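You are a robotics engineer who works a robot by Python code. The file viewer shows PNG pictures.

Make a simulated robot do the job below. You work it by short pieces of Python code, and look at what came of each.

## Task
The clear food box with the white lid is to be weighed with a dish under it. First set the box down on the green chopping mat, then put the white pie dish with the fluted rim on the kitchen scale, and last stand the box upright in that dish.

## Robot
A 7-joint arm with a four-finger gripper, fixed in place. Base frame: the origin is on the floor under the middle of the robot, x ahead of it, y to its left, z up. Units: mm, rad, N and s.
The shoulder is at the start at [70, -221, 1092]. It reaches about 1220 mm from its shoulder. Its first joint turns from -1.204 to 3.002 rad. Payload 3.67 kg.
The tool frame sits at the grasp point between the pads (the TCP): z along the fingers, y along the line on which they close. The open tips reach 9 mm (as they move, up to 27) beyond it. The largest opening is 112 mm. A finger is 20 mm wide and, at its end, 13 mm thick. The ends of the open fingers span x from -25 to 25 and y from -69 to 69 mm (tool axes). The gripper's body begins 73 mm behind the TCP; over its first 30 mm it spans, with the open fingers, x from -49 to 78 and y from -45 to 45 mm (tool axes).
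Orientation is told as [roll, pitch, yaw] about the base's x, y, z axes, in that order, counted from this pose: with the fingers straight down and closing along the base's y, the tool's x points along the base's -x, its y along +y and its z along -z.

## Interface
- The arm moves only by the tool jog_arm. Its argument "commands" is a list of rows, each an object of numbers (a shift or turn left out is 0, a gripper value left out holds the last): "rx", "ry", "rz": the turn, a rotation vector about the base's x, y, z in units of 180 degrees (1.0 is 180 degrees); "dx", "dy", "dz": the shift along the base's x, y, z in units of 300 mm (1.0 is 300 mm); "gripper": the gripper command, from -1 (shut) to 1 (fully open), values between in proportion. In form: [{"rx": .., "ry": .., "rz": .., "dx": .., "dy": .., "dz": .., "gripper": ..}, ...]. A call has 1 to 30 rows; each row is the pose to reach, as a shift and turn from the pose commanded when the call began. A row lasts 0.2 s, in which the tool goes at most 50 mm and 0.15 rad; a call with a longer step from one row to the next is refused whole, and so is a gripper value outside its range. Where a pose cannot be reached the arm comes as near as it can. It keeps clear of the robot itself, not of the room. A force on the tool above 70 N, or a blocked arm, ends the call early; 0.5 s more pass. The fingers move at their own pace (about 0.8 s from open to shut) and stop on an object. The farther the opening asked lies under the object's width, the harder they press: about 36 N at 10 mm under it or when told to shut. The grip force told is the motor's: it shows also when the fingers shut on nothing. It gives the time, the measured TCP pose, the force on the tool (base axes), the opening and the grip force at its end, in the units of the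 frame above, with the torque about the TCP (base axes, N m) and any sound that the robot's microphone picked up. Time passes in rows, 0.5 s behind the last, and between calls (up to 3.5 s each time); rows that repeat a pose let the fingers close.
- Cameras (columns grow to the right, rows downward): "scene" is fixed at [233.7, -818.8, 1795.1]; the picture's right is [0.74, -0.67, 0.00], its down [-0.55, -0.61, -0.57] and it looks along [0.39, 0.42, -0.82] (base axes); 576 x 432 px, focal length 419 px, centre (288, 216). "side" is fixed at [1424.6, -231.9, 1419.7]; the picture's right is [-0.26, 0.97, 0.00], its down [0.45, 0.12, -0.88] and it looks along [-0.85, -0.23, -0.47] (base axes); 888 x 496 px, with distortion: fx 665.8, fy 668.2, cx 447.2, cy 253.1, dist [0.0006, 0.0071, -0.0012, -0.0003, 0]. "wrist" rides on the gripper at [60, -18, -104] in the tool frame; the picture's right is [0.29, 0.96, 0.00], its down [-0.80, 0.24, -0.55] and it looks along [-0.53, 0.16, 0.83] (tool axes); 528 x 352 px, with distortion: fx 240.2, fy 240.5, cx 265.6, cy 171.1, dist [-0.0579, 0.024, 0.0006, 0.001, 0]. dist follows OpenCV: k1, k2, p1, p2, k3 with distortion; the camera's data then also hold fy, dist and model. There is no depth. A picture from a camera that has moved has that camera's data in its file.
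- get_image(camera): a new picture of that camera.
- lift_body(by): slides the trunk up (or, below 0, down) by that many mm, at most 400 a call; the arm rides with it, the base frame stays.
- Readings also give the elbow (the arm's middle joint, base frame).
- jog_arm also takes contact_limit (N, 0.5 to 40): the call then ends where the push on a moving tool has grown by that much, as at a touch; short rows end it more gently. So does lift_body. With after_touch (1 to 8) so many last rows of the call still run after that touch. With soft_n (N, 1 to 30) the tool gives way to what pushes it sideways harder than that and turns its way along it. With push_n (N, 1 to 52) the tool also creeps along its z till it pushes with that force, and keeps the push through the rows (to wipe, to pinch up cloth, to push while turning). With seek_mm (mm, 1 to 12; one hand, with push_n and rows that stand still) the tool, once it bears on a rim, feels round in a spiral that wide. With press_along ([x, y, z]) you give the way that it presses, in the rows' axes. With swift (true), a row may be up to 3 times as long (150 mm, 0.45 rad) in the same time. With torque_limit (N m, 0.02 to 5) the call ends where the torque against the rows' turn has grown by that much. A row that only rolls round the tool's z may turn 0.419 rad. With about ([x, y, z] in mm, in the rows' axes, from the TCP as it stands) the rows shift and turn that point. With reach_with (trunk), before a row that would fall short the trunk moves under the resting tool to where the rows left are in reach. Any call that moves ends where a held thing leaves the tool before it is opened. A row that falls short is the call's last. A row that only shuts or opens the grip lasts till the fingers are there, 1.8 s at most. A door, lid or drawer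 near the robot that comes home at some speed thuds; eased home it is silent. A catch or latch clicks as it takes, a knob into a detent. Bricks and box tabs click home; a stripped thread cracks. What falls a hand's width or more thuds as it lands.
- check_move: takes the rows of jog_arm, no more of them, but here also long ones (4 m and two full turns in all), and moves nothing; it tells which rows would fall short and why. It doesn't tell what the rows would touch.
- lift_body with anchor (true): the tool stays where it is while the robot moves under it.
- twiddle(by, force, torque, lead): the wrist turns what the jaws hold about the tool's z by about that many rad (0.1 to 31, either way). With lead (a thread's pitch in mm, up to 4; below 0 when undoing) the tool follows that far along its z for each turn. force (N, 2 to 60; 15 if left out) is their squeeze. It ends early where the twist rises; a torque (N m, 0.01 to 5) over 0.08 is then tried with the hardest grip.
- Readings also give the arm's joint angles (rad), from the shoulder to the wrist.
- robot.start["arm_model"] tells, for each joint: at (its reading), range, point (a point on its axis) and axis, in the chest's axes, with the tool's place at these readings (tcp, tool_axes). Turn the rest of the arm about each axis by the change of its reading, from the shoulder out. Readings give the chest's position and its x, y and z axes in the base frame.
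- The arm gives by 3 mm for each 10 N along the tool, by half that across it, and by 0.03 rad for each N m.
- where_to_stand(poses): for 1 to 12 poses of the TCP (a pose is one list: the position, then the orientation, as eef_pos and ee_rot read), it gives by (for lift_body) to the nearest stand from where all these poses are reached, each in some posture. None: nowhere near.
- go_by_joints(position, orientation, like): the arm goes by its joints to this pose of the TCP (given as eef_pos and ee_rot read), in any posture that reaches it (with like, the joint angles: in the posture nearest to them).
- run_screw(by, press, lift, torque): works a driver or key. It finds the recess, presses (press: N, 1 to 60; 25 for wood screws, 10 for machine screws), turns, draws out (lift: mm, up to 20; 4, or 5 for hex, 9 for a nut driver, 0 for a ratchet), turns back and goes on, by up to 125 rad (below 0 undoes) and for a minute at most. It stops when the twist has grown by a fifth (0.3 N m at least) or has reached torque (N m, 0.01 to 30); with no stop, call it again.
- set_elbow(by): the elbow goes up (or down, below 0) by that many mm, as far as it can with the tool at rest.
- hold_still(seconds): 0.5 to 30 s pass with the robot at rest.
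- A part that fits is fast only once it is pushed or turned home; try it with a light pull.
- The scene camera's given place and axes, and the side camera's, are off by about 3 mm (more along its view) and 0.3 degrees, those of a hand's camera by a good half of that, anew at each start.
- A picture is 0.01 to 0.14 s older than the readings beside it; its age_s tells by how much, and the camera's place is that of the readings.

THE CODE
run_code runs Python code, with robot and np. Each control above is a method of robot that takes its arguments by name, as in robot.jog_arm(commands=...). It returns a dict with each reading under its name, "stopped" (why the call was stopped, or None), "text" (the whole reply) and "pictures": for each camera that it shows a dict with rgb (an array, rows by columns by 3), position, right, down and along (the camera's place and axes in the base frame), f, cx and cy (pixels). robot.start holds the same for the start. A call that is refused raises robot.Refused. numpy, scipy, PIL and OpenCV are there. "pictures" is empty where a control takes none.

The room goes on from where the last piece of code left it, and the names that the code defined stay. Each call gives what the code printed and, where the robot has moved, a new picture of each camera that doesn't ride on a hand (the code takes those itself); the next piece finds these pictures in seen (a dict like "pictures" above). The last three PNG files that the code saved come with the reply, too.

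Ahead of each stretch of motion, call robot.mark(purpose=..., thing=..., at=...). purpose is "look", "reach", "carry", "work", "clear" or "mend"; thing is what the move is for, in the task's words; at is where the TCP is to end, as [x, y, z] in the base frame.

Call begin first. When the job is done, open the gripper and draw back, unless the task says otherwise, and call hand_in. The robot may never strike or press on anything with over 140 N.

Request:
begin()

```text
The code runs in /workdir/runs/start0.
clock: 0.0
eef_pos: [682.2, -246.1, 1144.4]
ee_rot: [0.0, -0.001, 0.0]
ft_force: [-0.1, 0.7, -0.2]
torque: [-0.03, -0.02, 0.02]
gripper_width: 112.0
gripper_force: 0.1
joint angles: [2.857, 0.063, 0.005, 1.822, -0.072, -1.035, 0.023]
elbow: [251.8, -254.2, 1583.2]
trunk travel left (down, up): [-540.0, 300.0]
chest position: [1.0, -0.5, 1091.7]
chest axes: [[1.0, 0.0002, -0.0001], [-0.0002, 1.0, 0.0003], [0.0001, -0.0003, 1.0]]
at 0 s; pictures: scene, side
```

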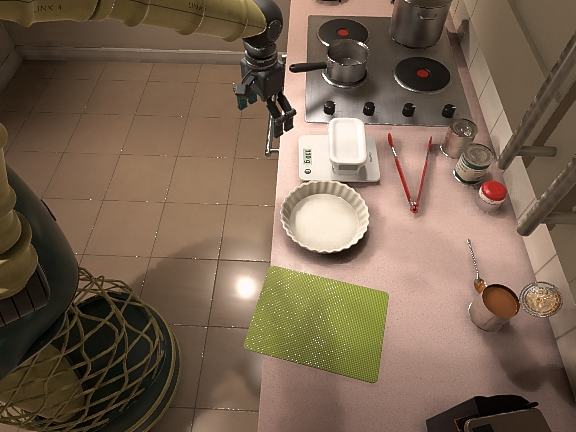

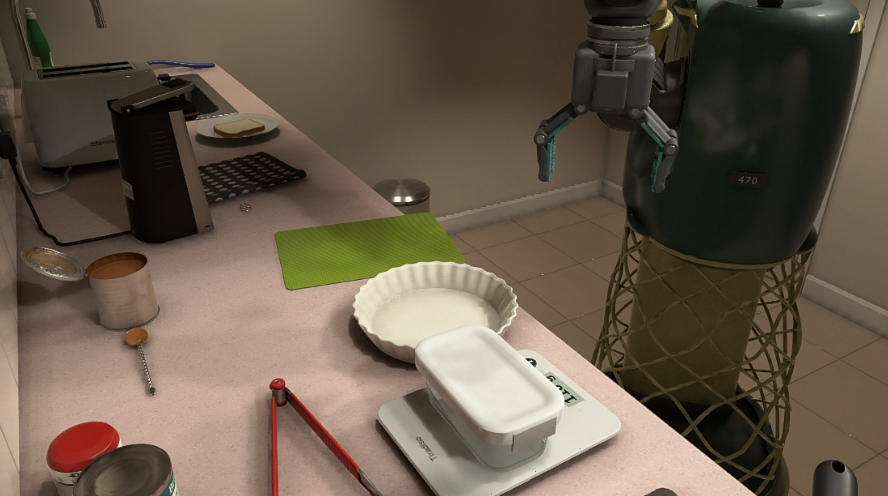

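```python
from PIL import Image
import cv2
print(robot.start.keys())
print(robot.start['arm_model'])
P={}
for c in ['scene','side','wrist']:
    r=robot.get_image(camera=c)
    P[c]=r['pictures'][c]
    print(c,{k:v for k,v in P[c].items() if k!='rgb'})
def crop(p,box,s,name):
    im=Image.fromarray(p['rgb']).crop(box)
    im=im.resize((im.width*s,im.height*s),Image.LANCZOS); im.save(name)
crop(P['scene'],(230,100,430,400),4,'a.png')
crop(P['side'],(260,190,660,496),3,'b.png')
crop(P['wrist'],(0,0,528,352),2,'c.png')
```

```text
dict_keys(['stopped', 'text', 'clock', 'eef_pos', 'ee_rot', 'ft_force', 'torque', 'gripper_width', 'gripper_force', 'joint angles', 'elbow', 'trunk travel left (down, up)', 'chest position', 'chest axes', 'pictures', 'arm_model'])
{'at': [2.8571, 0.06248, 0.00506, 1.82282, -0.07138, -1.03498, 0.02356], 'range': [[-1.15192, 2.96706], [-0.40143, 2.56563], [-2.56563, 2.56563], [0.03491, 2.51327], [-2.86234, 2.86234], [-2.00713, 2.00713], [-3.00197, 3.00197]], 'point': [[69.8, -135.8, 0.1], [69.8, -221.1, 0.2], [113.5, -230.8, 149.6], [250.5, -253.3, 488.1], [401.3, -252.3, 441.0], [681.9, -245.7, 274.5], [681.9, -245.7, 219.5]], 'axis': [[0.0, -1.0, 0.0003], [0.9598, -0.0001, -0.2806], [0.28, -0.0621, 0.958], [0.0127, 0.9981, 0.061], [0.8597, 0.0203, -0.5104], [0.0237, -0.9997, 0.0003], [0.0001, -0.0003, -1.0]], 'slides': [False, False, False, False, False, False, False], 'tcp': [681.9, -245.8, 53.0], 'tool_axes': [[-1.0, -0.0003, -0.0001], [-0.0003, 1.0, -0.0003], [0.0001, -0.0003, -1.0]]}
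scene {'position': array([ 233.7, -818.8, 1795.1]), 'right': array([ 0.7397, -0.6729,  0.    ]), 'down': array([-0.5511, -0.6058, -0.5738]), 'along': array([ 0.3861,  0.4245, -0.819 ]), 'f': 418.6, 'cx': 288.0, 'cy': 216.0, 'age_s': 0.09}
side {'position': array([1424.6, -231.9, 1419.7]), 'right': array([-0.2617,  0.9651,  0.    ]), 'down': array([ 0.4499,  0.122 , -0.8847]), 'along': array([-0.8539, -0.2315, -0.4662]), 'f': 665.8, 'cx': 447.2, 'cy': 253.1, 'fy': 668.2, 'dist': array([ 0.0006,  0.0071, -0.0012, -0.0003,  0.    ]), 'model': 'radial', 'age_s': 0.062}
wrist {'position': array([ 621.2, -264.9, 1248.4]), 'right': array([-2.888e-01,  9.574e-01, -4.000e-04]), 'down': array([0.7961, 0.2404, 0.5555]), 'along': array([ 0.5318,  0.1601, -0.8315]), 'f': 240.2, 'cx': 265.6, 'cy': 171.1, 'fy': 240.5, 'dist': array([-0.0579,  0.024 ,  0.0006,  0.001 ,  0.    ]), 'model': 'radial', 'age_s': 0.039}
at 0 s; pictures: a.png, b.png, c.png
```

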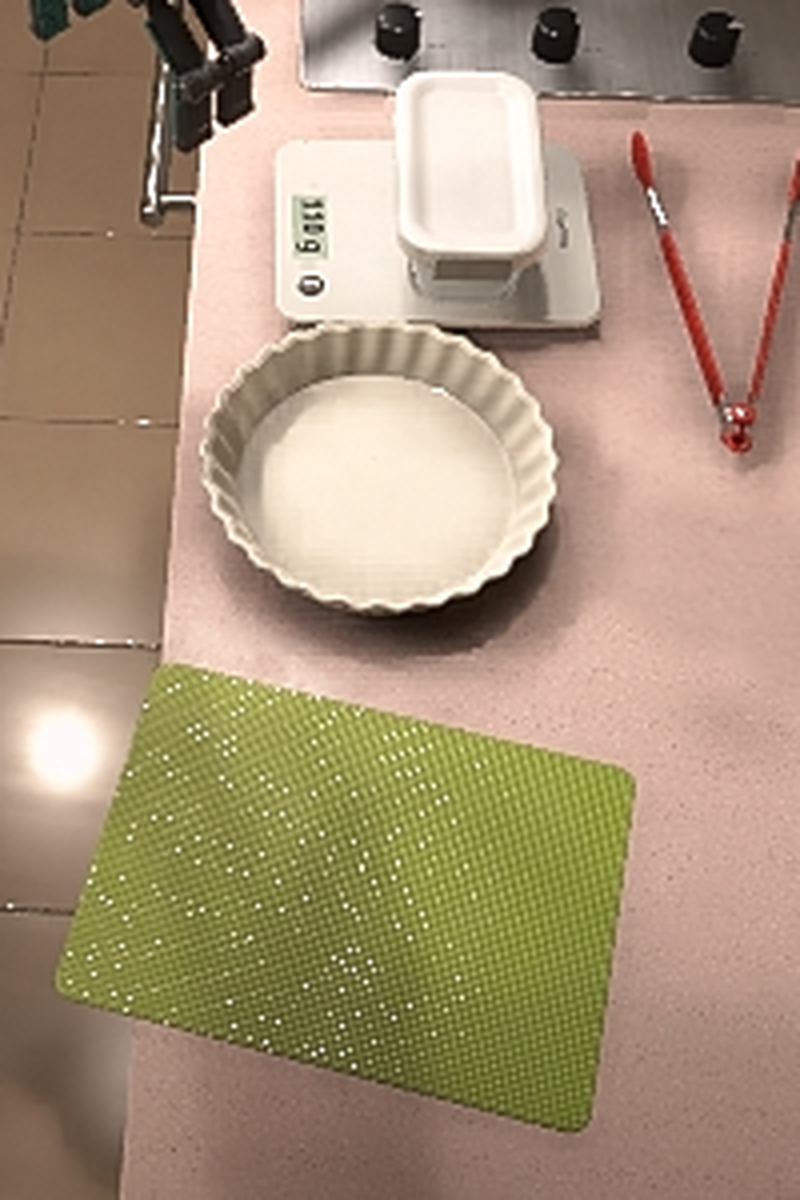

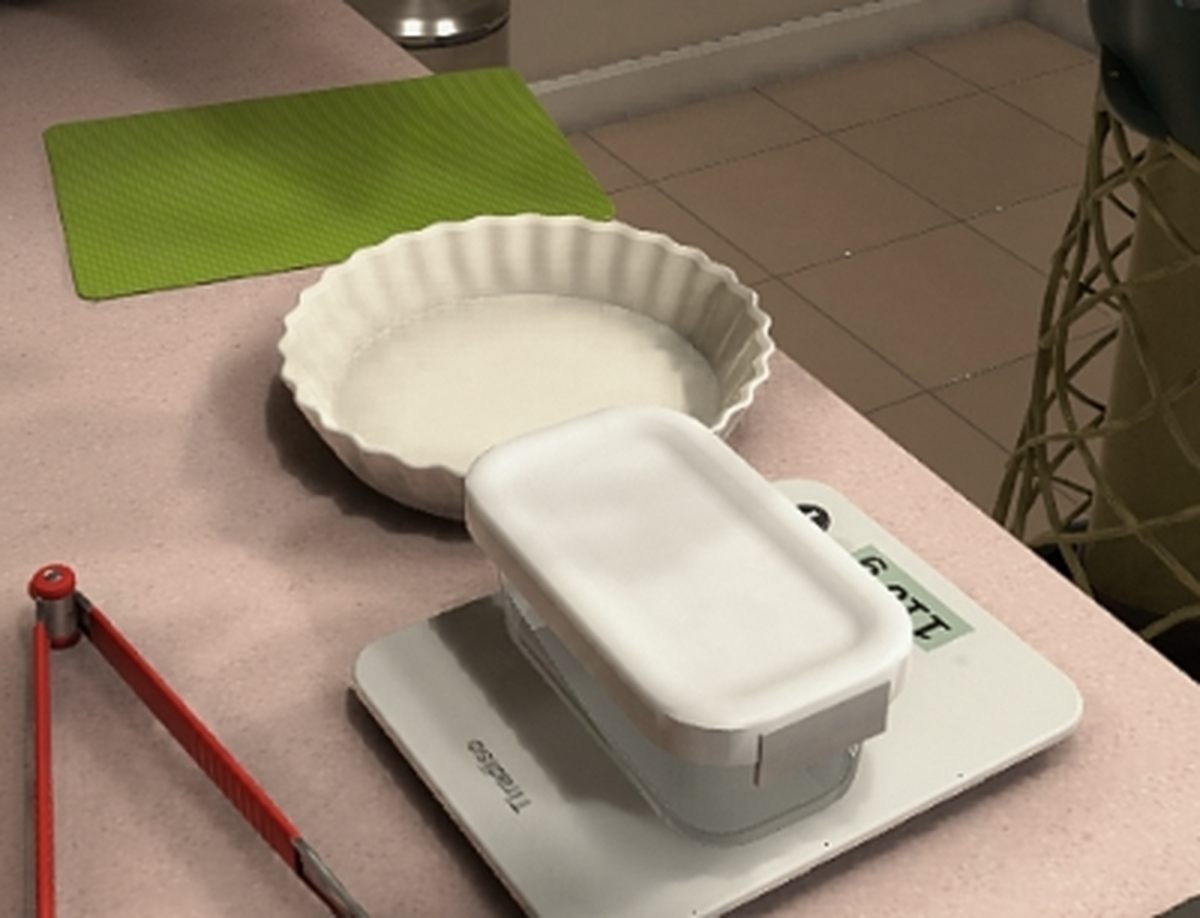

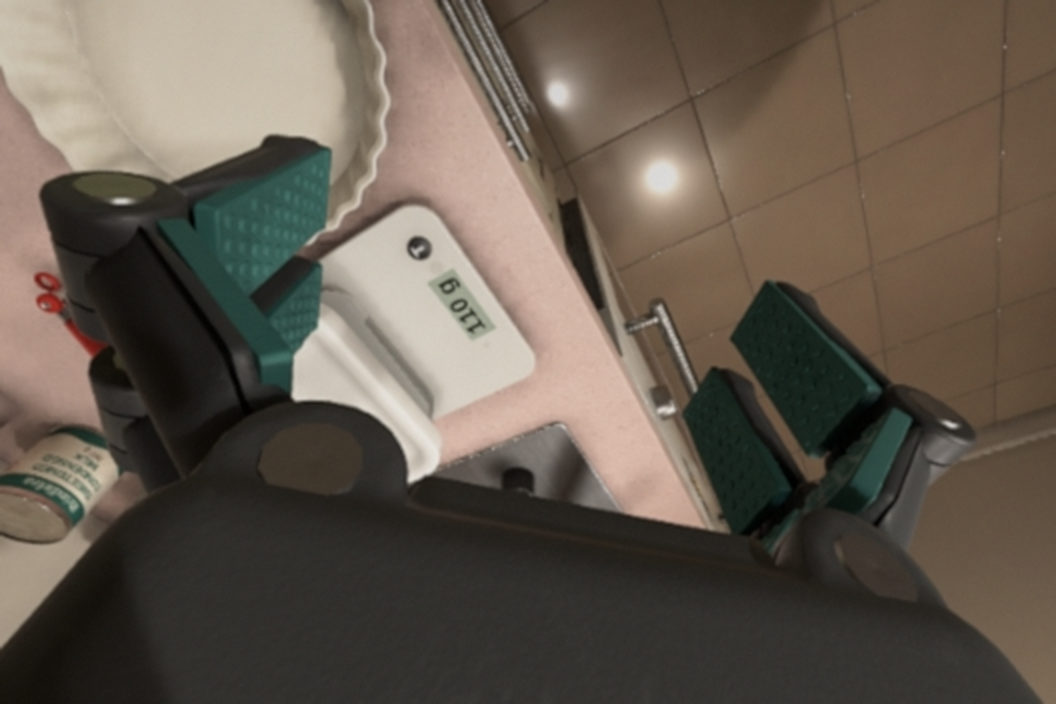

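```python
def Kof(p):
    return np.array([[p['f'],0,p['cx']],[0,p.get('fy',p['f']),p['cy']],[0,0,1.]])
def Rof(p): return np.array([p['right'],p['down'],p['along']],float)
def ray(p,uv):
    d=np.array(p.get('dist',np.zeros(5)),float)
    n=cv2.undistortPoints(np.array([[uv]],float),Kof(p),d)[0,0]
    v=Rof(p).T@np.array([n[0],n[1],1]); return np.array(p['position'],float),v/np.linalg.norm(v)
def proj(p,X):
    X=np.atleast_2d(np.array(X,float)); c=(X-p['position'])@Rof(p).T
    d=np.array(p.get('dist',np.zeros(5)),float)
    return cv2.projectPoints(c,np.zeros(3),np.zeros(3),Kof(p),d)[0][:,0]
def onz(p,uv,z):
    o,v=ray(p,uv); return o+v*(z-o[2])/v[2]
def tri(*obs):
    A=np.zeros((3,3));b=np.zeros(3);rs=[]
    for p,uv in obs:
        o,v=ray(p,uv);M=np.eye(3)-np.outer(v,v);A+=M;b+=M@o;rs.append((o,M))
    X=np.linalg.solve(A,b); return X.round(1),[round(float(np.linalg.norm(M@(X-o))),1) for o,M in rs]
sc=lambda x,y:(P['scene'],(230+x/4-.5,100+y/4-.5))
sd=lambda x,y:(P['side'],(260+x/3-.5,190+y/3-.5))
wr=lambda x,y:(P['wrist'],(x/2-.5,y/2-.5))
print('mat', tri(sc(636,768),sd(80,301)),tri(sc(590,1135),sd(42,127)),tri(sc(52,995),sd(515,66)),tri(sc(163,660),sd(620,218)))
print('tongs',tri(sc(738,432),sd(54,575)))
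print('button',tri(sc(311,286),sd(812,518),wr(419,247)))
print('scale c',tri(sc(280,145),sd(1082,712),wr(534,372)), tri(sc(280,318),sd(815,481),wr(420,204)),tri(sc(598,322),sd(354,664)))
```

```text
mat (array([ 676.9, -675.4,  917.8]), [3.2, 3.2]) (array([ 505.8, -788.2,  916.9]), [2.7, 2.7]) (array([ 350.1, -551.7,  916. ]), [2.1, 2.1]) (array([ 523. , -442.2,  917. ]), [3.1, 3.1])
tongs (array([ 893.1, -572.7,  938.5]), [3.0, 3.0])
button (array([ 773.5, -302.6,  933.7]), [5.8, 3.3, 5.1])
scale c (array([ 854.7, -191.7,  930.8]), [7.6, 5.3, 3.4]) (array([ 742.8, -306.6,  929.9]), [5.0, 3.1, 4.0]) (array([ 902. , -449.9,  930.8]), [2.2, 2.2])
at 0 s; pictures: none, as the robot has not moved
```

```python
def avg(c,n=6):
    ps=[robot.get_image(camera=c)['pictures'][c] for _ in range(n)]
    p=dict(ps[-1]);p['rgb']=np.mean([q['rgb'].astype(float) for q in ps],0).round().astype(np.uint8);return p
for c in P: P[c]=avg(c)
crop(P['scene'],(290,105,390,195),10,'a.png')
crop(P['side'],(365,310,635,496),5,'b.png')
crop(P['scene'],(272,170,378,265),10,'c.png')
print(robot.get_image(camera='side')['text'])
```

```text
taken
at 0 s; pictures: a.png, b.png, c.png
```

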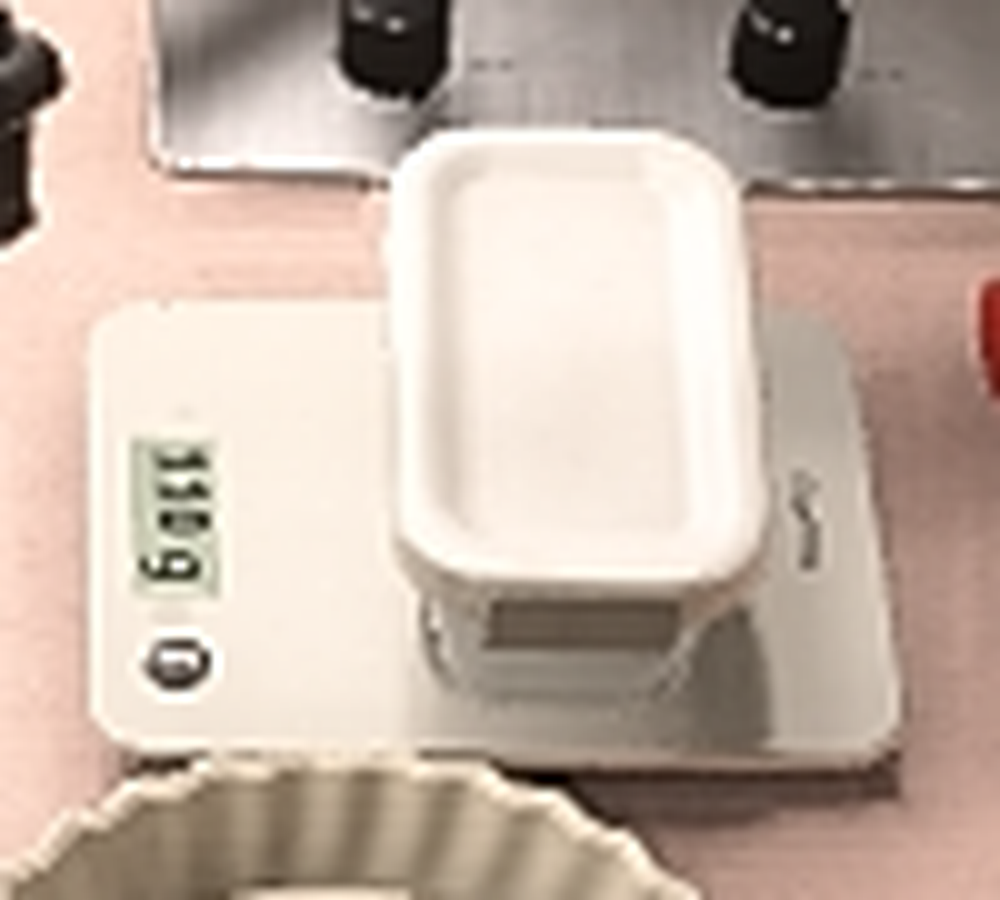

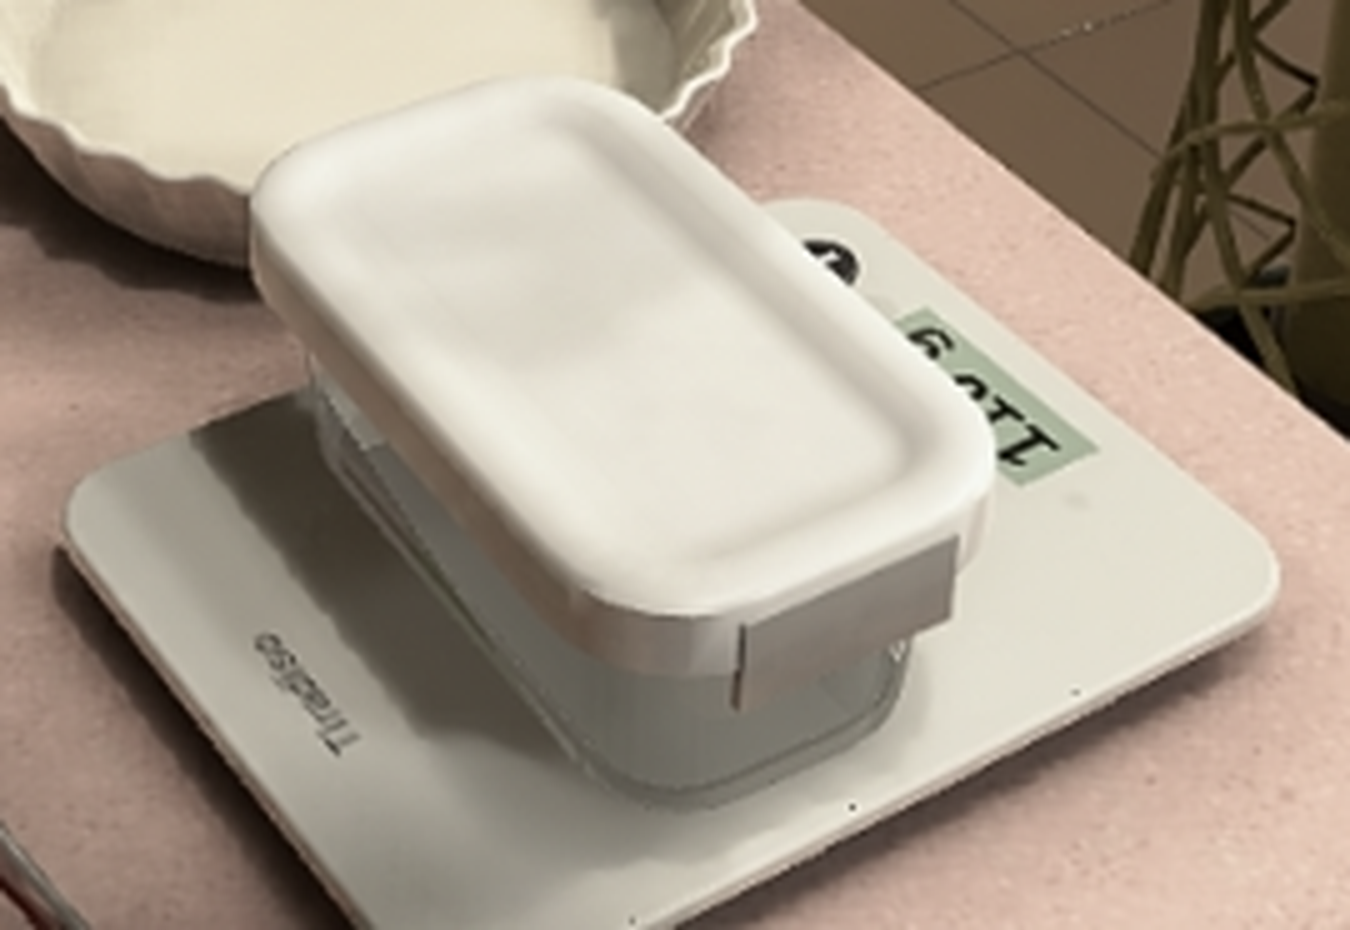

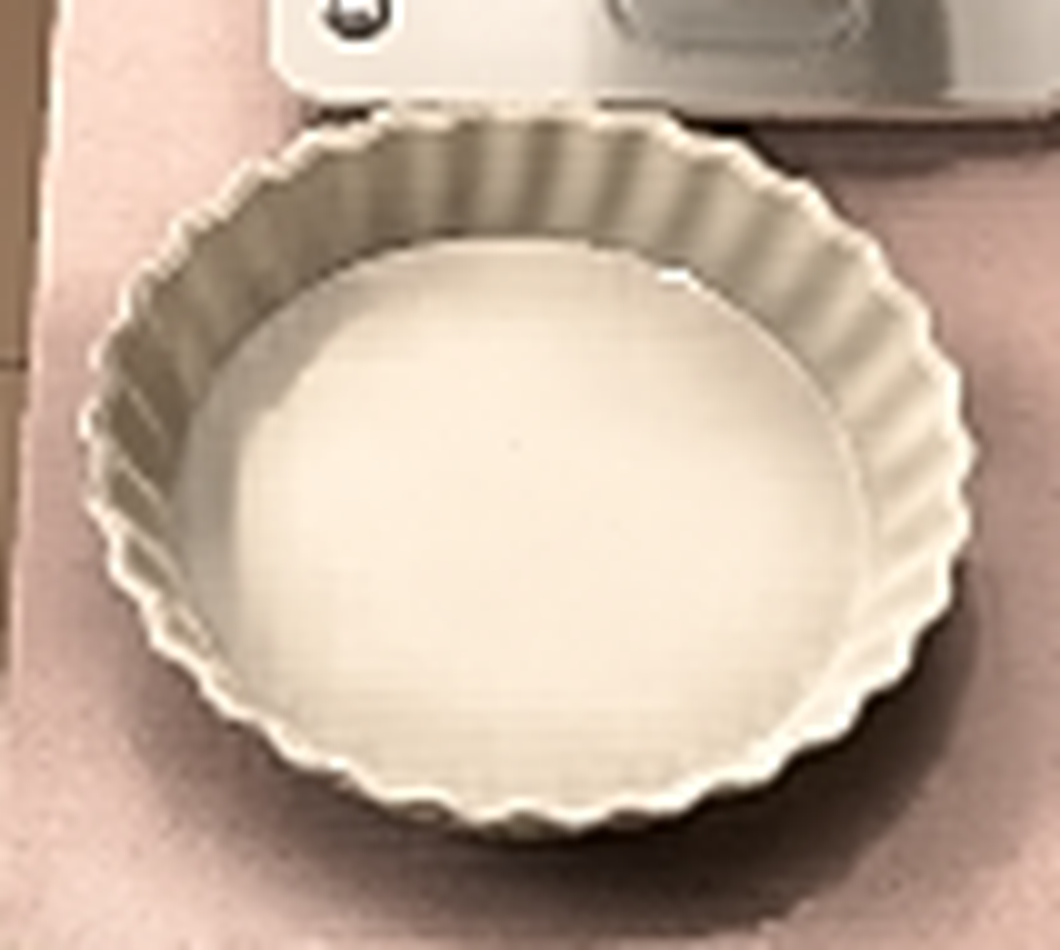

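```python
crop(P['side'],(340,250,530,370),7,'a.png')
crop(P['wrist'],(130,80,290,260),6,'b.png')
crop(P['wrist'],(0,0,220,140),6,'c.png')
```

```text
at 0 s; pictures: a.png, b.png, c.png
```

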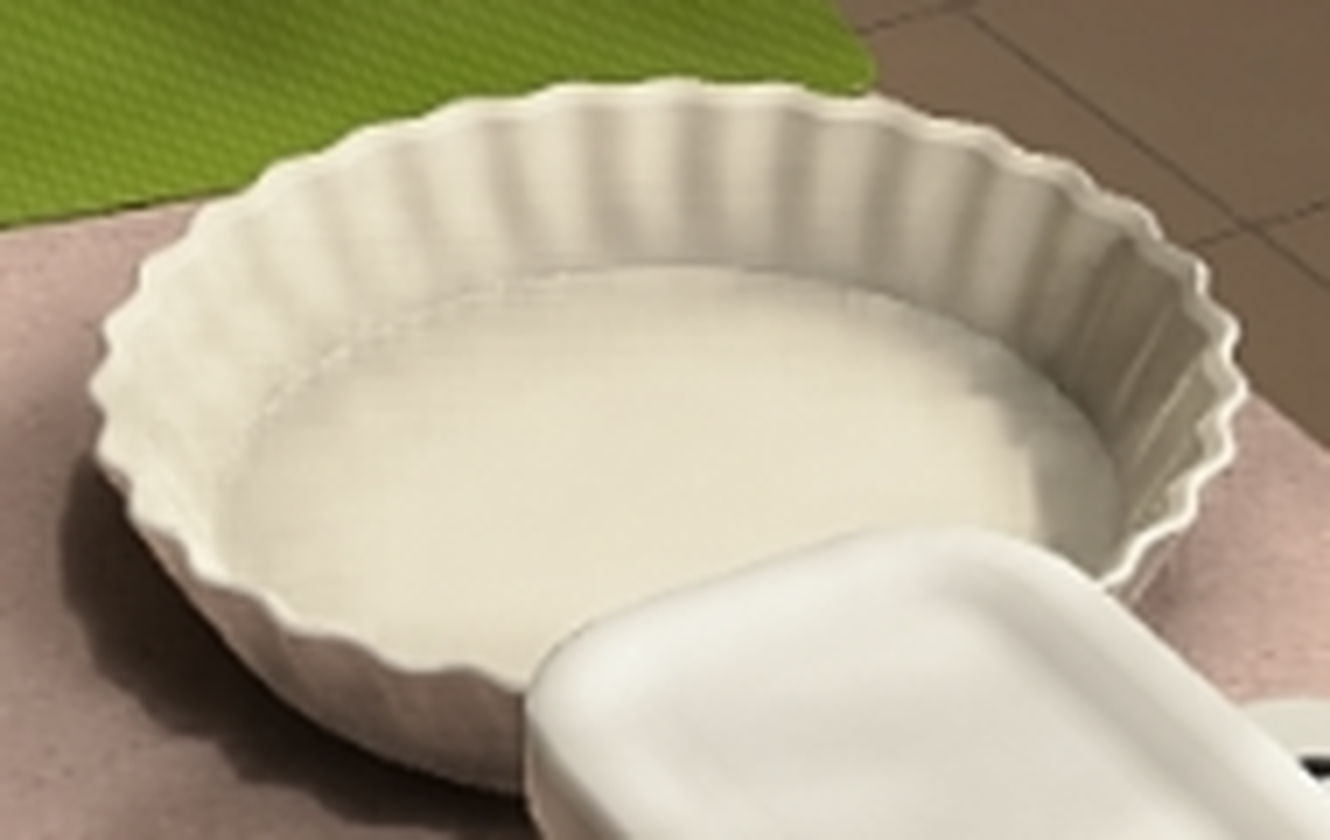

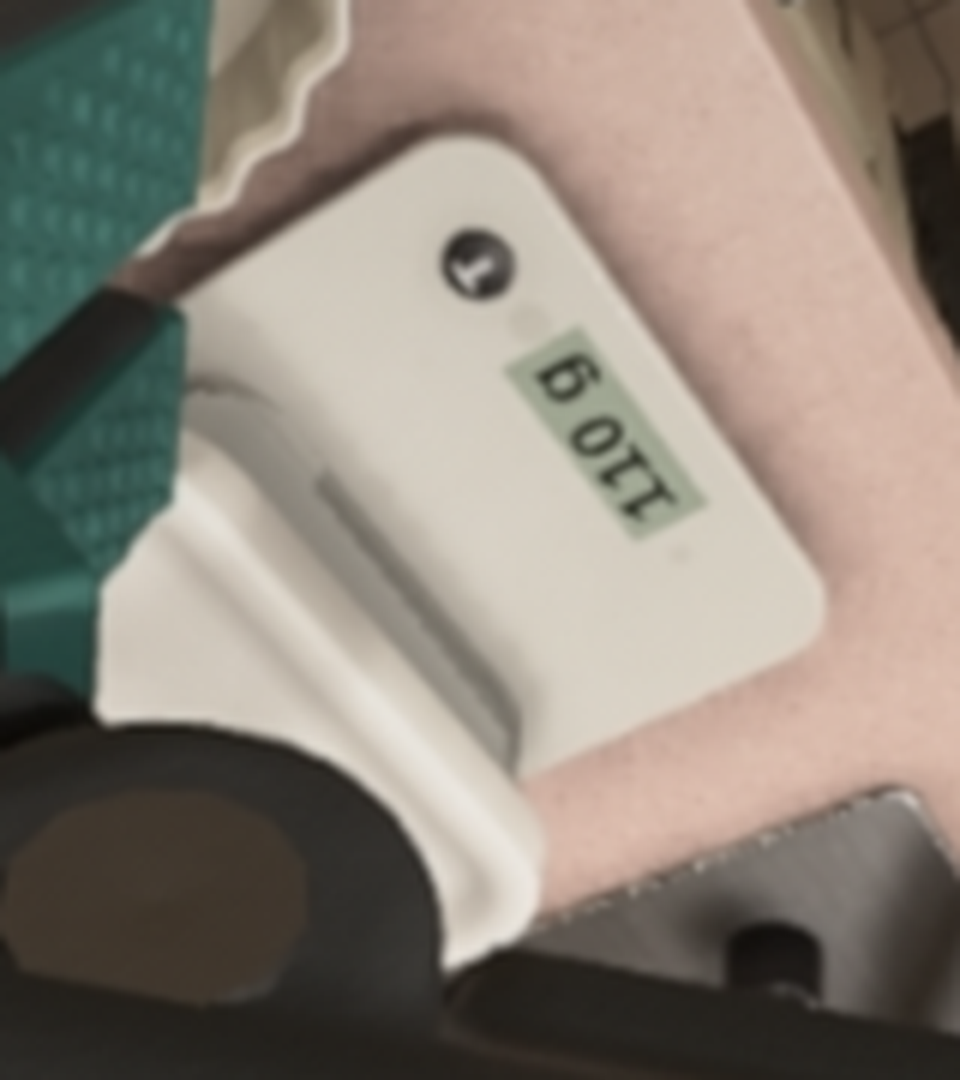

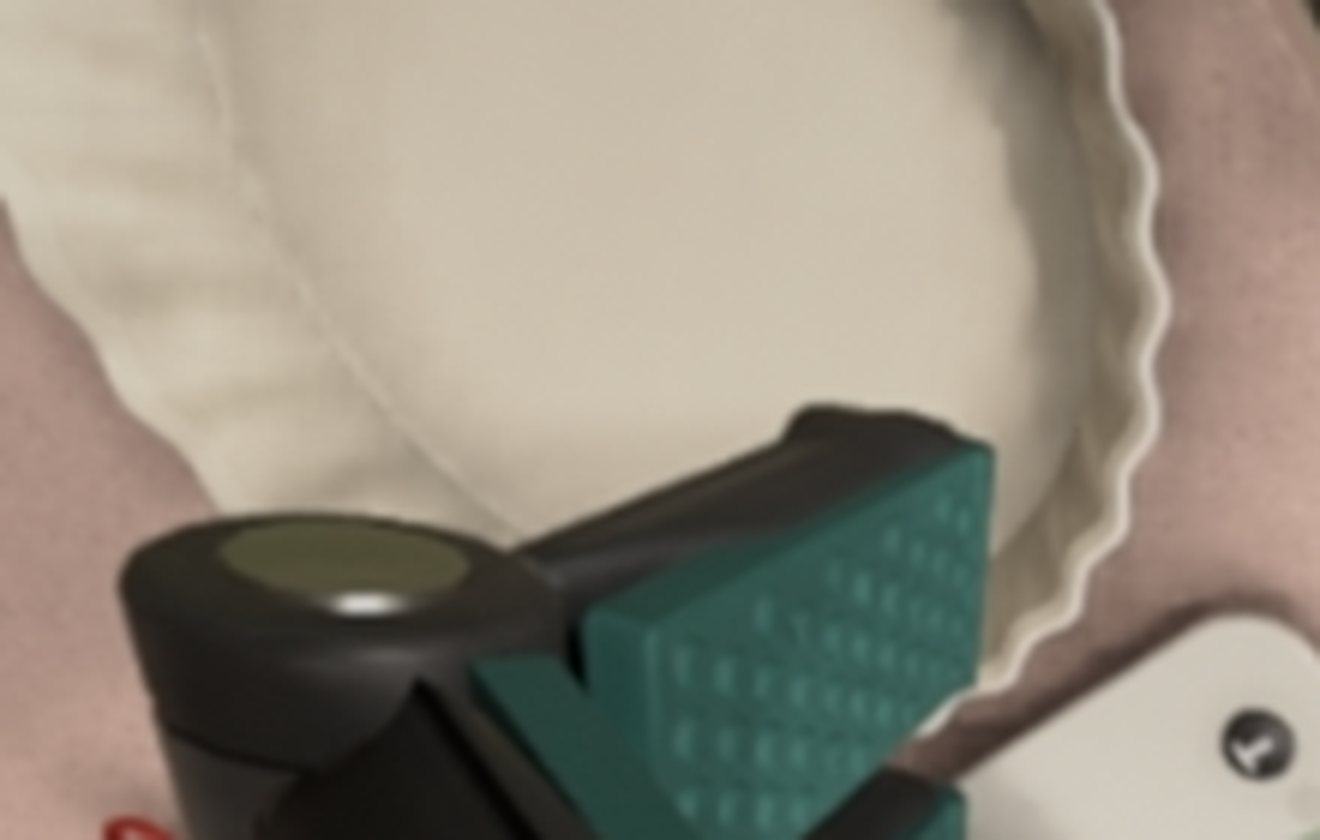

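```python
from scipy.optimize import least_squares
from scipy.spatial.transform import Rotation as Ro
def cv(c,x0,y0,s,pts): return [(c,(x0+x/s-.25,y0+y/s-.25)) for x,y in pts]
S1=lambda p:cv('scene',290,105,10,p); S2=lambda p:cv('scene',272,170,10,p); S0=lambda p:cv('scene',230,100,4,p)
D1=lambda p:cv('side',365,310,5,p); D2=lambda p:cv('side',340,250,7,p); D0=lambda p:cv('side',260,190,3,p)
W1=lambda p:cv('wrist',130,80,6,p); W2=lambda p:cv('wrist',0,0,6,p)
lid=S1([(460,128),(560,128),(660,130),(715,152),(742,200),(755,350),(767,490),(745,555),(690,588),(580,586),(470,580),(415,552),(395,500),(390,350),(388,200),(410,150)])+D1([(255,195),(285,150),(380,112),(480,82),(550,76),(620,92),(700,155),(850,287),(960,390),(993,450),(960,510),(850,565),(720,612),(650,612),(575,590),(450,460),(300,290)])
rim=S2([(90,425),(105,350),(150,250),(230,185),(330,130),(430,113),(530,108),(620,115),(720,150),(790,190),(860,240),(915,320),(950,400),(962,480),(945,570),(905,660),(840,725),(760,775),(670,805),(570,820),(470,812),(380,790),(290,745),(220,700),(160,635),(115,550)])+D2([(102,390),(115,330),(200,220),(280,170),(370,133),(470,107),(570,92),(680,86),(780,92),(880,104),(975,130),(1060,168),(1140,215),(1195,275),(1228,335),(1232,395),(1215,460),(1175,520),(1120,575),(490,678),(400,660),(300,625),(205,570),(140,510),(107,450)])+W2([(1105,20),(1130,130),(1150,260),(1150,380),(1120,490),(1075,590),(1010,665),(935,720),(25,250),(115,365),(205,470)])
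floor=S2([(520,237),(400,250),(300,300),(220,380),(175,490),(650,262),(760,330),(840,430),(868,520),(845,630),(790,710)])+D2([(660,263),(500,283),(350,345),(260,420),(220,510),(820,278),(950,320),(1060,390),(1118,490)])+W2([(200,30),(235,160),(310,300),(400,425),(510,530),(1080,450),(1095,300),(1075,100)])
scale=S1([(87,400),(90,550),(92,690),(200,298),(350,300),(855,380),(880,540),(897,690),(600,757),(800,765),(150,748)])+D1([(150,445),(280,393),(95,580),(200,715),(340,890),(900,245),(1050,365),(1230,515),(1230,625),(1000,745),(720,895)])+W1([(220,275),(380,165),(580,235),(690,390),(790,540),(770,665),(580,755)])
pts=[S1([(178,664)])+D1([(828,266)])+W1([(478,264)]),
 S1([(133,438)])+D1([(1101,448)])+W1([(709,505)]),
 S1([(214,440)])+D1([(1026,485)])+W1([(638,543)]),
 S1([(135,595)])+D1([(925,308)])+W1([(578,324)]),
 S1([(218,598)])+W1([(502,370)]),
 S1([(155,168)])+W1([(908,792)]),
 S0([(633,772)])+D0([(82,299)]),S0([(587,1129)])+D0([(45,130)]),S0([(57,992)])+D0([(513,68)]),S0([(165,663)])+D0([(614,216)])]
cams=['scene','side','wrist']
def adj(p,d):
    q=dict(p);R=Ro.from_rotvec(np.radians(d[3:6])).as_matrix()
    q['position']=p['position']+d[:3]
    for k in('right','down','along'):q[k]=R@p[k]
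    return q
def sdf(X,cx,cy,th,a,b,r):
    d=X[:2]-[cx,cy];u=abs(d@[np.cos(th),np.sin(th)])-(a-r);v=abs(d@[-np.sin(th),np.cos(th)])-(b-r)
    return np.hypot(max(u,0),max(v,0))+min(max(u,v),0)-r
def res(x):
    Q={c:adj(P[c],x[6*i:6*i+6]) for i,c in enumerate(cams)}
    r=list(x[:18]/np.array([3,3,3,.25,.25,.25]*2+[1.7,1.7,1.7,.17,.17,.17]))
    L=x[18:25];R1=x[25:29];F=x[29:31];S=x[31:37]
    r+=[sdf(onz(Q[c],uv,L[6]),*L[:6])/1.5 for c,uv in lid]
    r+=[(np.linalg.norm(onz(Q[c],uv,R1[2])[:2]-R1[:2])-R1[3])/1.5 for c,uv in rim]
    r+=[(np.linalg.norm(onz(Q[c],uv,F[0])[:2]-R1[:2])-F[1])/1.5 for c,uv in floor]
    r+=[sdf(onz(Q[c],uv,S[5]),*S[:5],5)/1.2 for c,uv in scale]
    for i,o in enumerate(pts):
        for c,uv in o: r+=list((proj(Q[c],x[37+3*i:40+3*i])[0]-uv)/.6)
    return np.array(r)
x0=np.r_[np.zeros(18),[890,-340,.8,75,48,20,990],[690,-450,955,105],[920,90],[875,-320,.8,85,110,931],np.concatenate([tri(*[(P[c],uv) for c,uv in o])[0] for o in pts])]
s=least_squares(res,x0,loss='soft_l1');x=s.x
np.set_printoptions(suppress=True,precision=2,linewidth=150)
print(x[:18].reshape(3,6));print('lid',x[18:25],np.degrees(x[20]));print('rim',x[25:29],'floor',x[29:31]);print('scale',x[31:37],np.degrees(x[33]));print(x[37:].reshape(-1,3));print(np.std(s.fun))
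CAL={c:x[6*i:6*i+6].copy() for i,c in enumerate(cams)}
Q={c:adj(P[c],CAL[c]) for c in cams}
X0=x.copy()
```

```text
[[-1.48 -1.02  0.38 -0.24  0.4  -0.19]
 [-2.28  1.59 -1.21  0.01 -0.15 -0.08]
 [ 1.26 -0.14  0.24 -0.02 -0.03  0.06]]
lid [ 887.53 -334.39    0.78   84.93   48.74   29.76  992.58] 44.786566853936975
rim [ 696.87 -442.56  945.96  107.48] floor [914.13  87.5 ]
scale [ 874.48 -322.04    0.82   85.39  109.92  925.08] 46.815474466254535
[[ 773.51 -302.86  927.34]
 [ 823.14 -233.41  927.22]
 [ 840.05 -248.47  927.36]
 [ 782.52 -277.49  926.63]
 [ 800.47 -293.13  925.62]
 [ 920.25 -144.11  908.79]
 [ 667.51 -679.51  909.52]
 [ 500.04 -788.9   908.46]
 [ 346.01 -553.13  907.68]
 [ 516.7  -446.36  909.56]]
0.5538188416430008
at 0 s; pictures: none, as the robot has not moved
```

```python
from PIL import ImageDraw
def rr(cx,cy,th,a,b,r,z):
    o=[]
    for k,(su,sv) in enumerate([(1,1),(-1,1),(-1,-1),(1,-1)]):
        for t in np.linspace(k*np.pi/2,(k+1)*np.pi/2,8):
            u=su*(a-r)+r*np.cos(t);v=sv*(b-r)+r*np.sin(t)
            o.append([cx+u*np.cos(th)-v*np.sin(th),cy+u*np.sin(th)+v*np.cos(th),z])
    return np.array(o+o[:1])
def circ(cx,cy,z,r): 
    t=np.linspace(0,2*np.pi,73);return np.c_[cx+r*np.cos(t),cy+r*np.sin(t),z+0*t]
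def over(p,box,s,name,curves):
    im=Image.fromarray(p['rgb']).crop(box);im=im.resize((im.width*s,im.height*s),Image.LANCZOS);d=ImageDraw.Draw(im)
    for C,col in zip(curves,['red','blue','magenta','cyan','orange','lime']*3):
        uv=(proj(p,C)+.25-box[:2])*s; d.line([tuple(q) for q in uv],fill=col,width=1)
    im.save(name)
L=X0[18:25]
cs=[rr(*L),rr(L[0],L[1],L[2],70,35,20,926.5),circ(*X0[25:29]),circ(X0[25],X0[26],907,88),rr(*X0[31:36],15,926)]
over(Q['scene'],(270,105,400,265),6,'a.png',cs);over(Q['side'],(340,250,640,496),4,'b.png',cs);over(Q['wrist'],(0,0,300,260),4,'c.png',cs)
print('tongs',[onz(Q['scene'],uv,925) for uv in [(390,134),(400,172),(414,208)]],'knobs',[onz(Q['scene'],uv,930) for uv in [(329,106),(369,107)]])
R0=np.diag([-1.,1,-1])
def rotm(rpy): return Ro.from_euler('xyz',rpy)
cmd={'p':np.array(robot.start['eef_pos'],float),'R':rotm(robot.start['ee_rot']),'g':1.0}
def G(w): return float(np.clip(w/56-1,-1,1))
def row(p,R,g):
    d=(np.array(p)-cmd['p'])/300;v=(R*cmd['R'].inv()).as_rotvec()/np.pi
    return dict(dx=float(d[0]),dy=float(d[1]),dz=float(d[2]),rx=float(v[0]),ry=float(v[1]),rz=float(v[2]),gripper=float(g))
Rb=rotm([0,0,L[2]])
print(robot.check_move(commands=[row([887,-334,1040],Rb,1),row([887,-334,983],Rb,1),row([700,-470,1060],Rb,1),row([520,-625,965],Rb,1)])['text'])
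ax=np.array([np.cos(L[2]),np.sin(L[2]),0])
Rd=Ro.from_rotvec(-ax*np.radians(30))*Rb
print(Rd.as_matrix()@R0)
print(robot.check_move(commands=[row([520,-625,1040],Rb,1),row([620,-366,946],Rd,1),row([700,-320,1010],Rd,1),row([810,-257,965],Rd,1)])['text'])
```

```text
tongs [array([1050.98, -363.06,  925.  ]), array([ 958.23, -474.92,  925.  ]), array([ 889.73, -575.63,  925.  ])] knobs [array([1002.41, -161.61,  930.  ]), array([1089.11, -247.6 ,  930.  ])]
every row is in reach
[[-0.71 -0.61  0.35]
 [-0.7   0.61 -0.35]
 [ 0.   -0.5  -0.87]]
every row is in reach
at 0 s; pictures: scene, side, a.png, b.png, c.png
```

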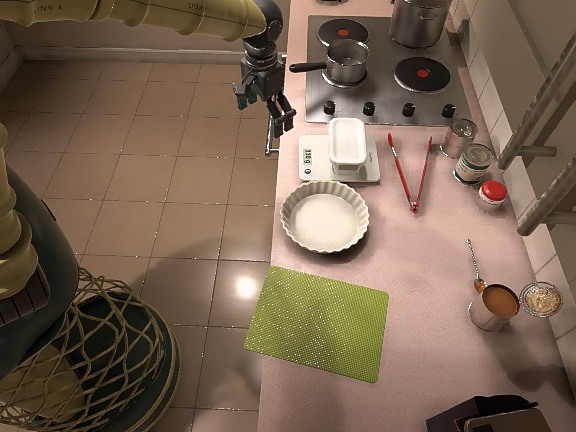

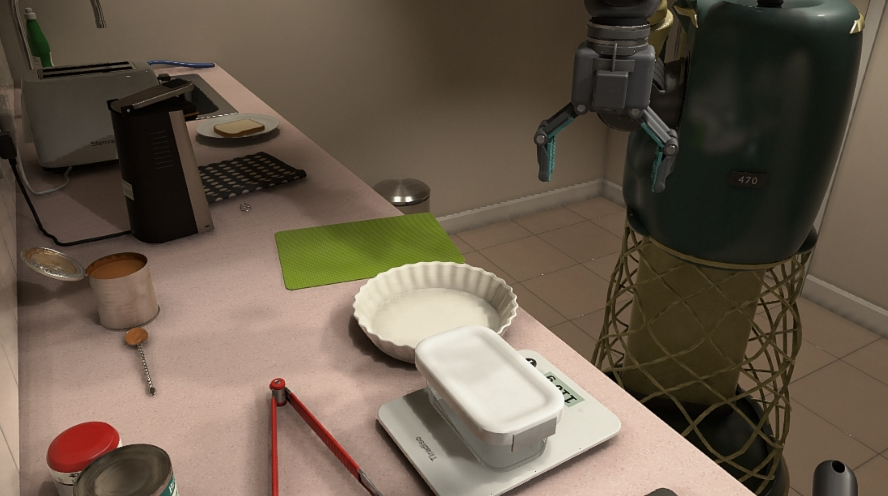

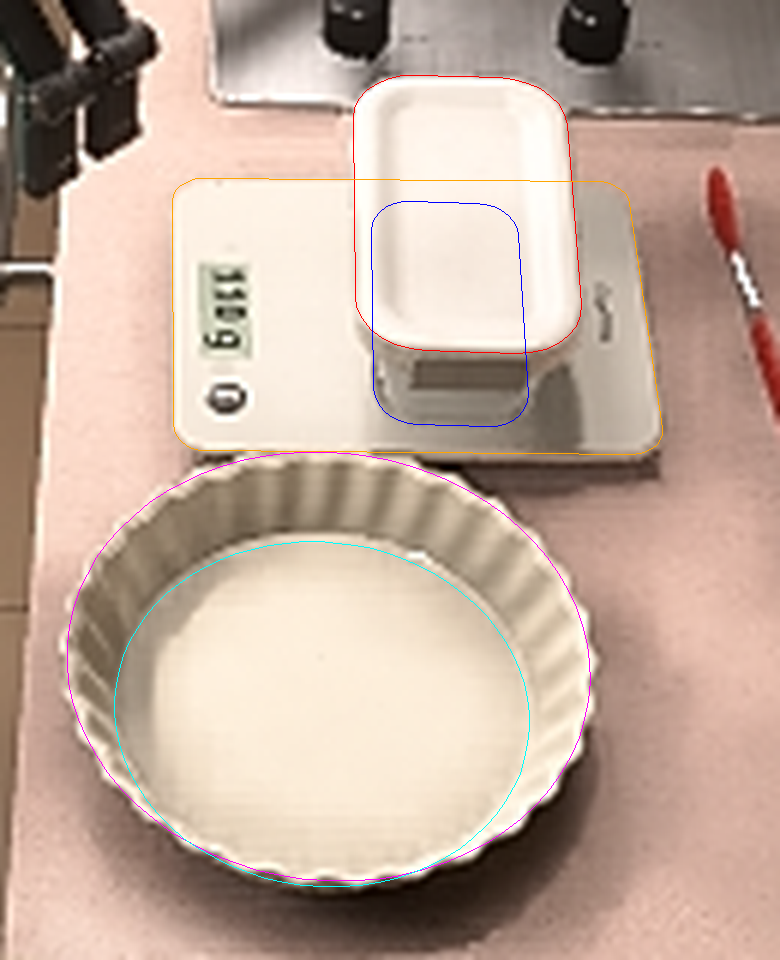

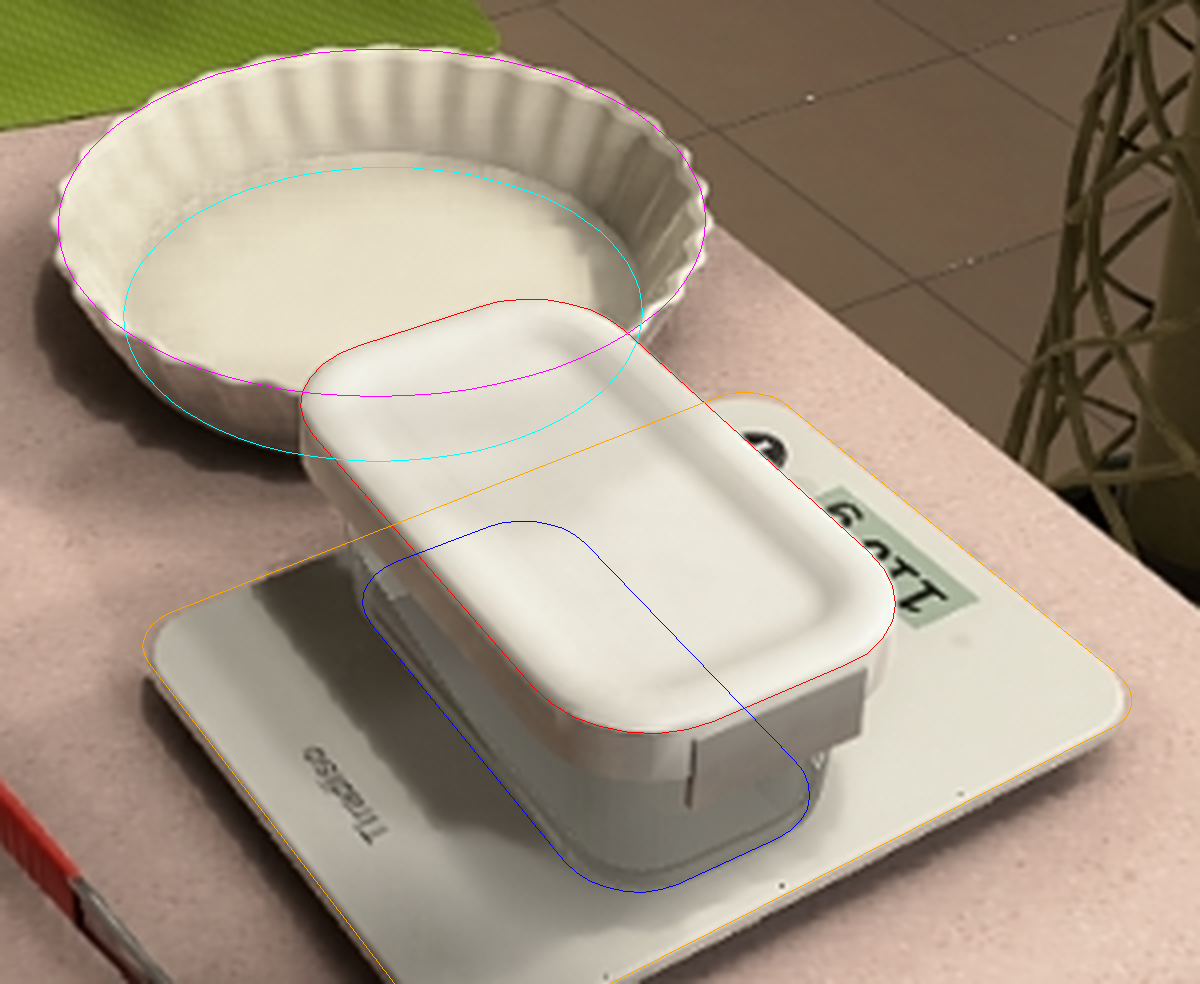

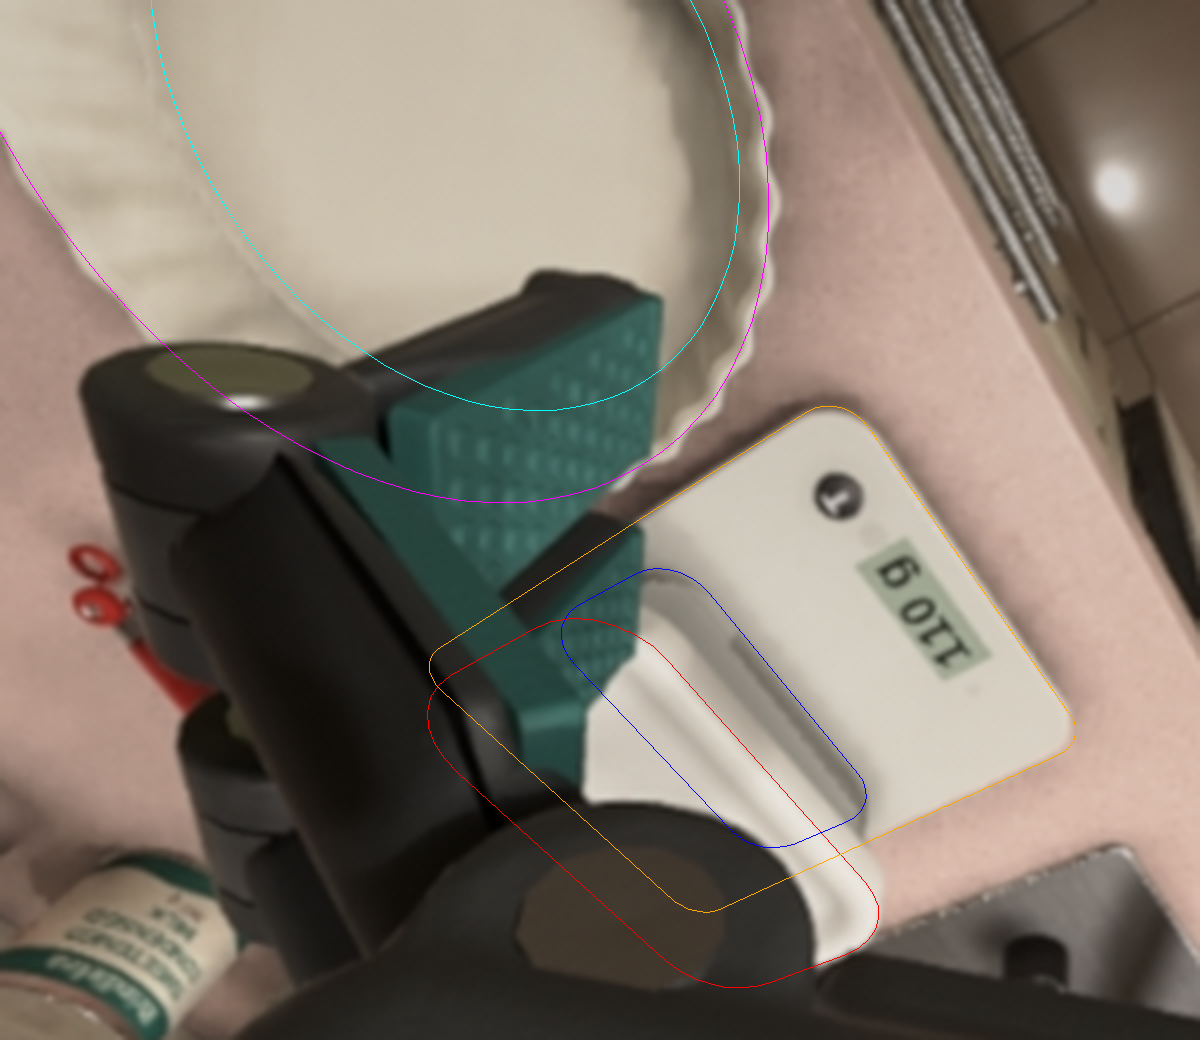

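```python
from scipy.spatial.transform import Slerp
def dense(wps,rad=40):
    # polyline with rounded corners; wps: list of (p,R,g)
    V=[np.r_[np.array(p,float),(R*cmd['R'].inv()).as_rotvec()*300,g*10] for p,R,g in [(cmd['p'],cmd['R'],cmd['g'])]+list(wps)]
    out=[V[0]]
    for i in range(1,len(V)-1):
        a,b,c=V[i-1],V[i],V[i+1];la,lc=np.linalg.norm(a-b),np.linalg.norm(c-b)
        A=b+(a-b)*min(rad/la,.5);C=b+(c-b)*min(rad/lc,.5)
        for t in np.linspace(0,1,20): out.append((1-t)**2*A+2*t*(1-t)*b+t*t*C)
    out.append(V[-1]);return np.array(out)
def plan(wps,vmax=40,acc=12,rad=40):
    D=dense(wps,rad);s=np.r_[0,np.cumsum(np.linalg.norm(np.diff(D,axis=0),axis=1))];T=s[-1]
    for n in range(1,31):
        k=np.arange(n);v=np.minimum(vmax,np.minimum(k+.5,n-k-.5)*acc)
        if v.sum()>=T:break
    ss=np.cumsum(v)/v.sum()*T
    Z=np.array([np.interp(ss,s,D[:,j]) for j in range(7)]).T
    return [(z[:3],Ro.from_rotvec(z[3:6]/300)*cmd['R'],float(np.clip(z[6]/10,-1,1))) for z in Z]
def run(ps,**kw):
    r=robot.jog_arm(commands=[row(*q) for q in ps],**kw)
    if r['stopped']:
        cmd.update(p=np.array(r['eef_pos'],float),R=ps[-1][1] if kw.get('contact_limit') else rotm(r['ee_rot']),g=ps[-1][2])
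    else: cmd.update(p=np.array(ps[-1][0],float),R=ps[-1][1],g=ps[-1][2])
    print(r['text']);return r
def go(wps,vmax=40,acc=12,rad=40,**kw): return run(plan(wps,vmax,acc,rad),**kw)
robot.mark(purpose='reach',thing='clear food box with the white lid',at=[887,-334,983])
r=go([([887,-334,1065],Rb,1),([887,-334,1022],Rb,1)])
w=avg('wrist',4);Wb=w
over(w,(0,0,528,352),2,'a.png',[rr(*L),rr(*X0[31:36],15,926),circ(*X0[25:29])])
```

```text
clock: 3.2
eef_pos: [885.8, -335.7, 1022.3]
ee_rot: [0.001, 0.0, 0.784]
ft_force: [0.3, -0.3, 0.0]
torque: [0.03, -0.03, -0.01]
gripper_width: 112.0
gripper_force: 0.1
joint angles: [2.379, 0.274, 0.15, 1.309, -0.34, -1.105, -0.705]
elbow: [442.1, -357.3, 1432.4]
joints allow a turn about the tool's z of: [4.363, -2.618]
trunk travel left (down, up): [-540.0, 300.0]
chest position: [1.0, -0.5, 1091.8]
chest axes: [[1.0, 0.0, -0.0001], [0.0, 1.0, 0.0003], [0.0001, -0.0003, 1.0]]
at 3 s; pictures: scene, side, a.png
```

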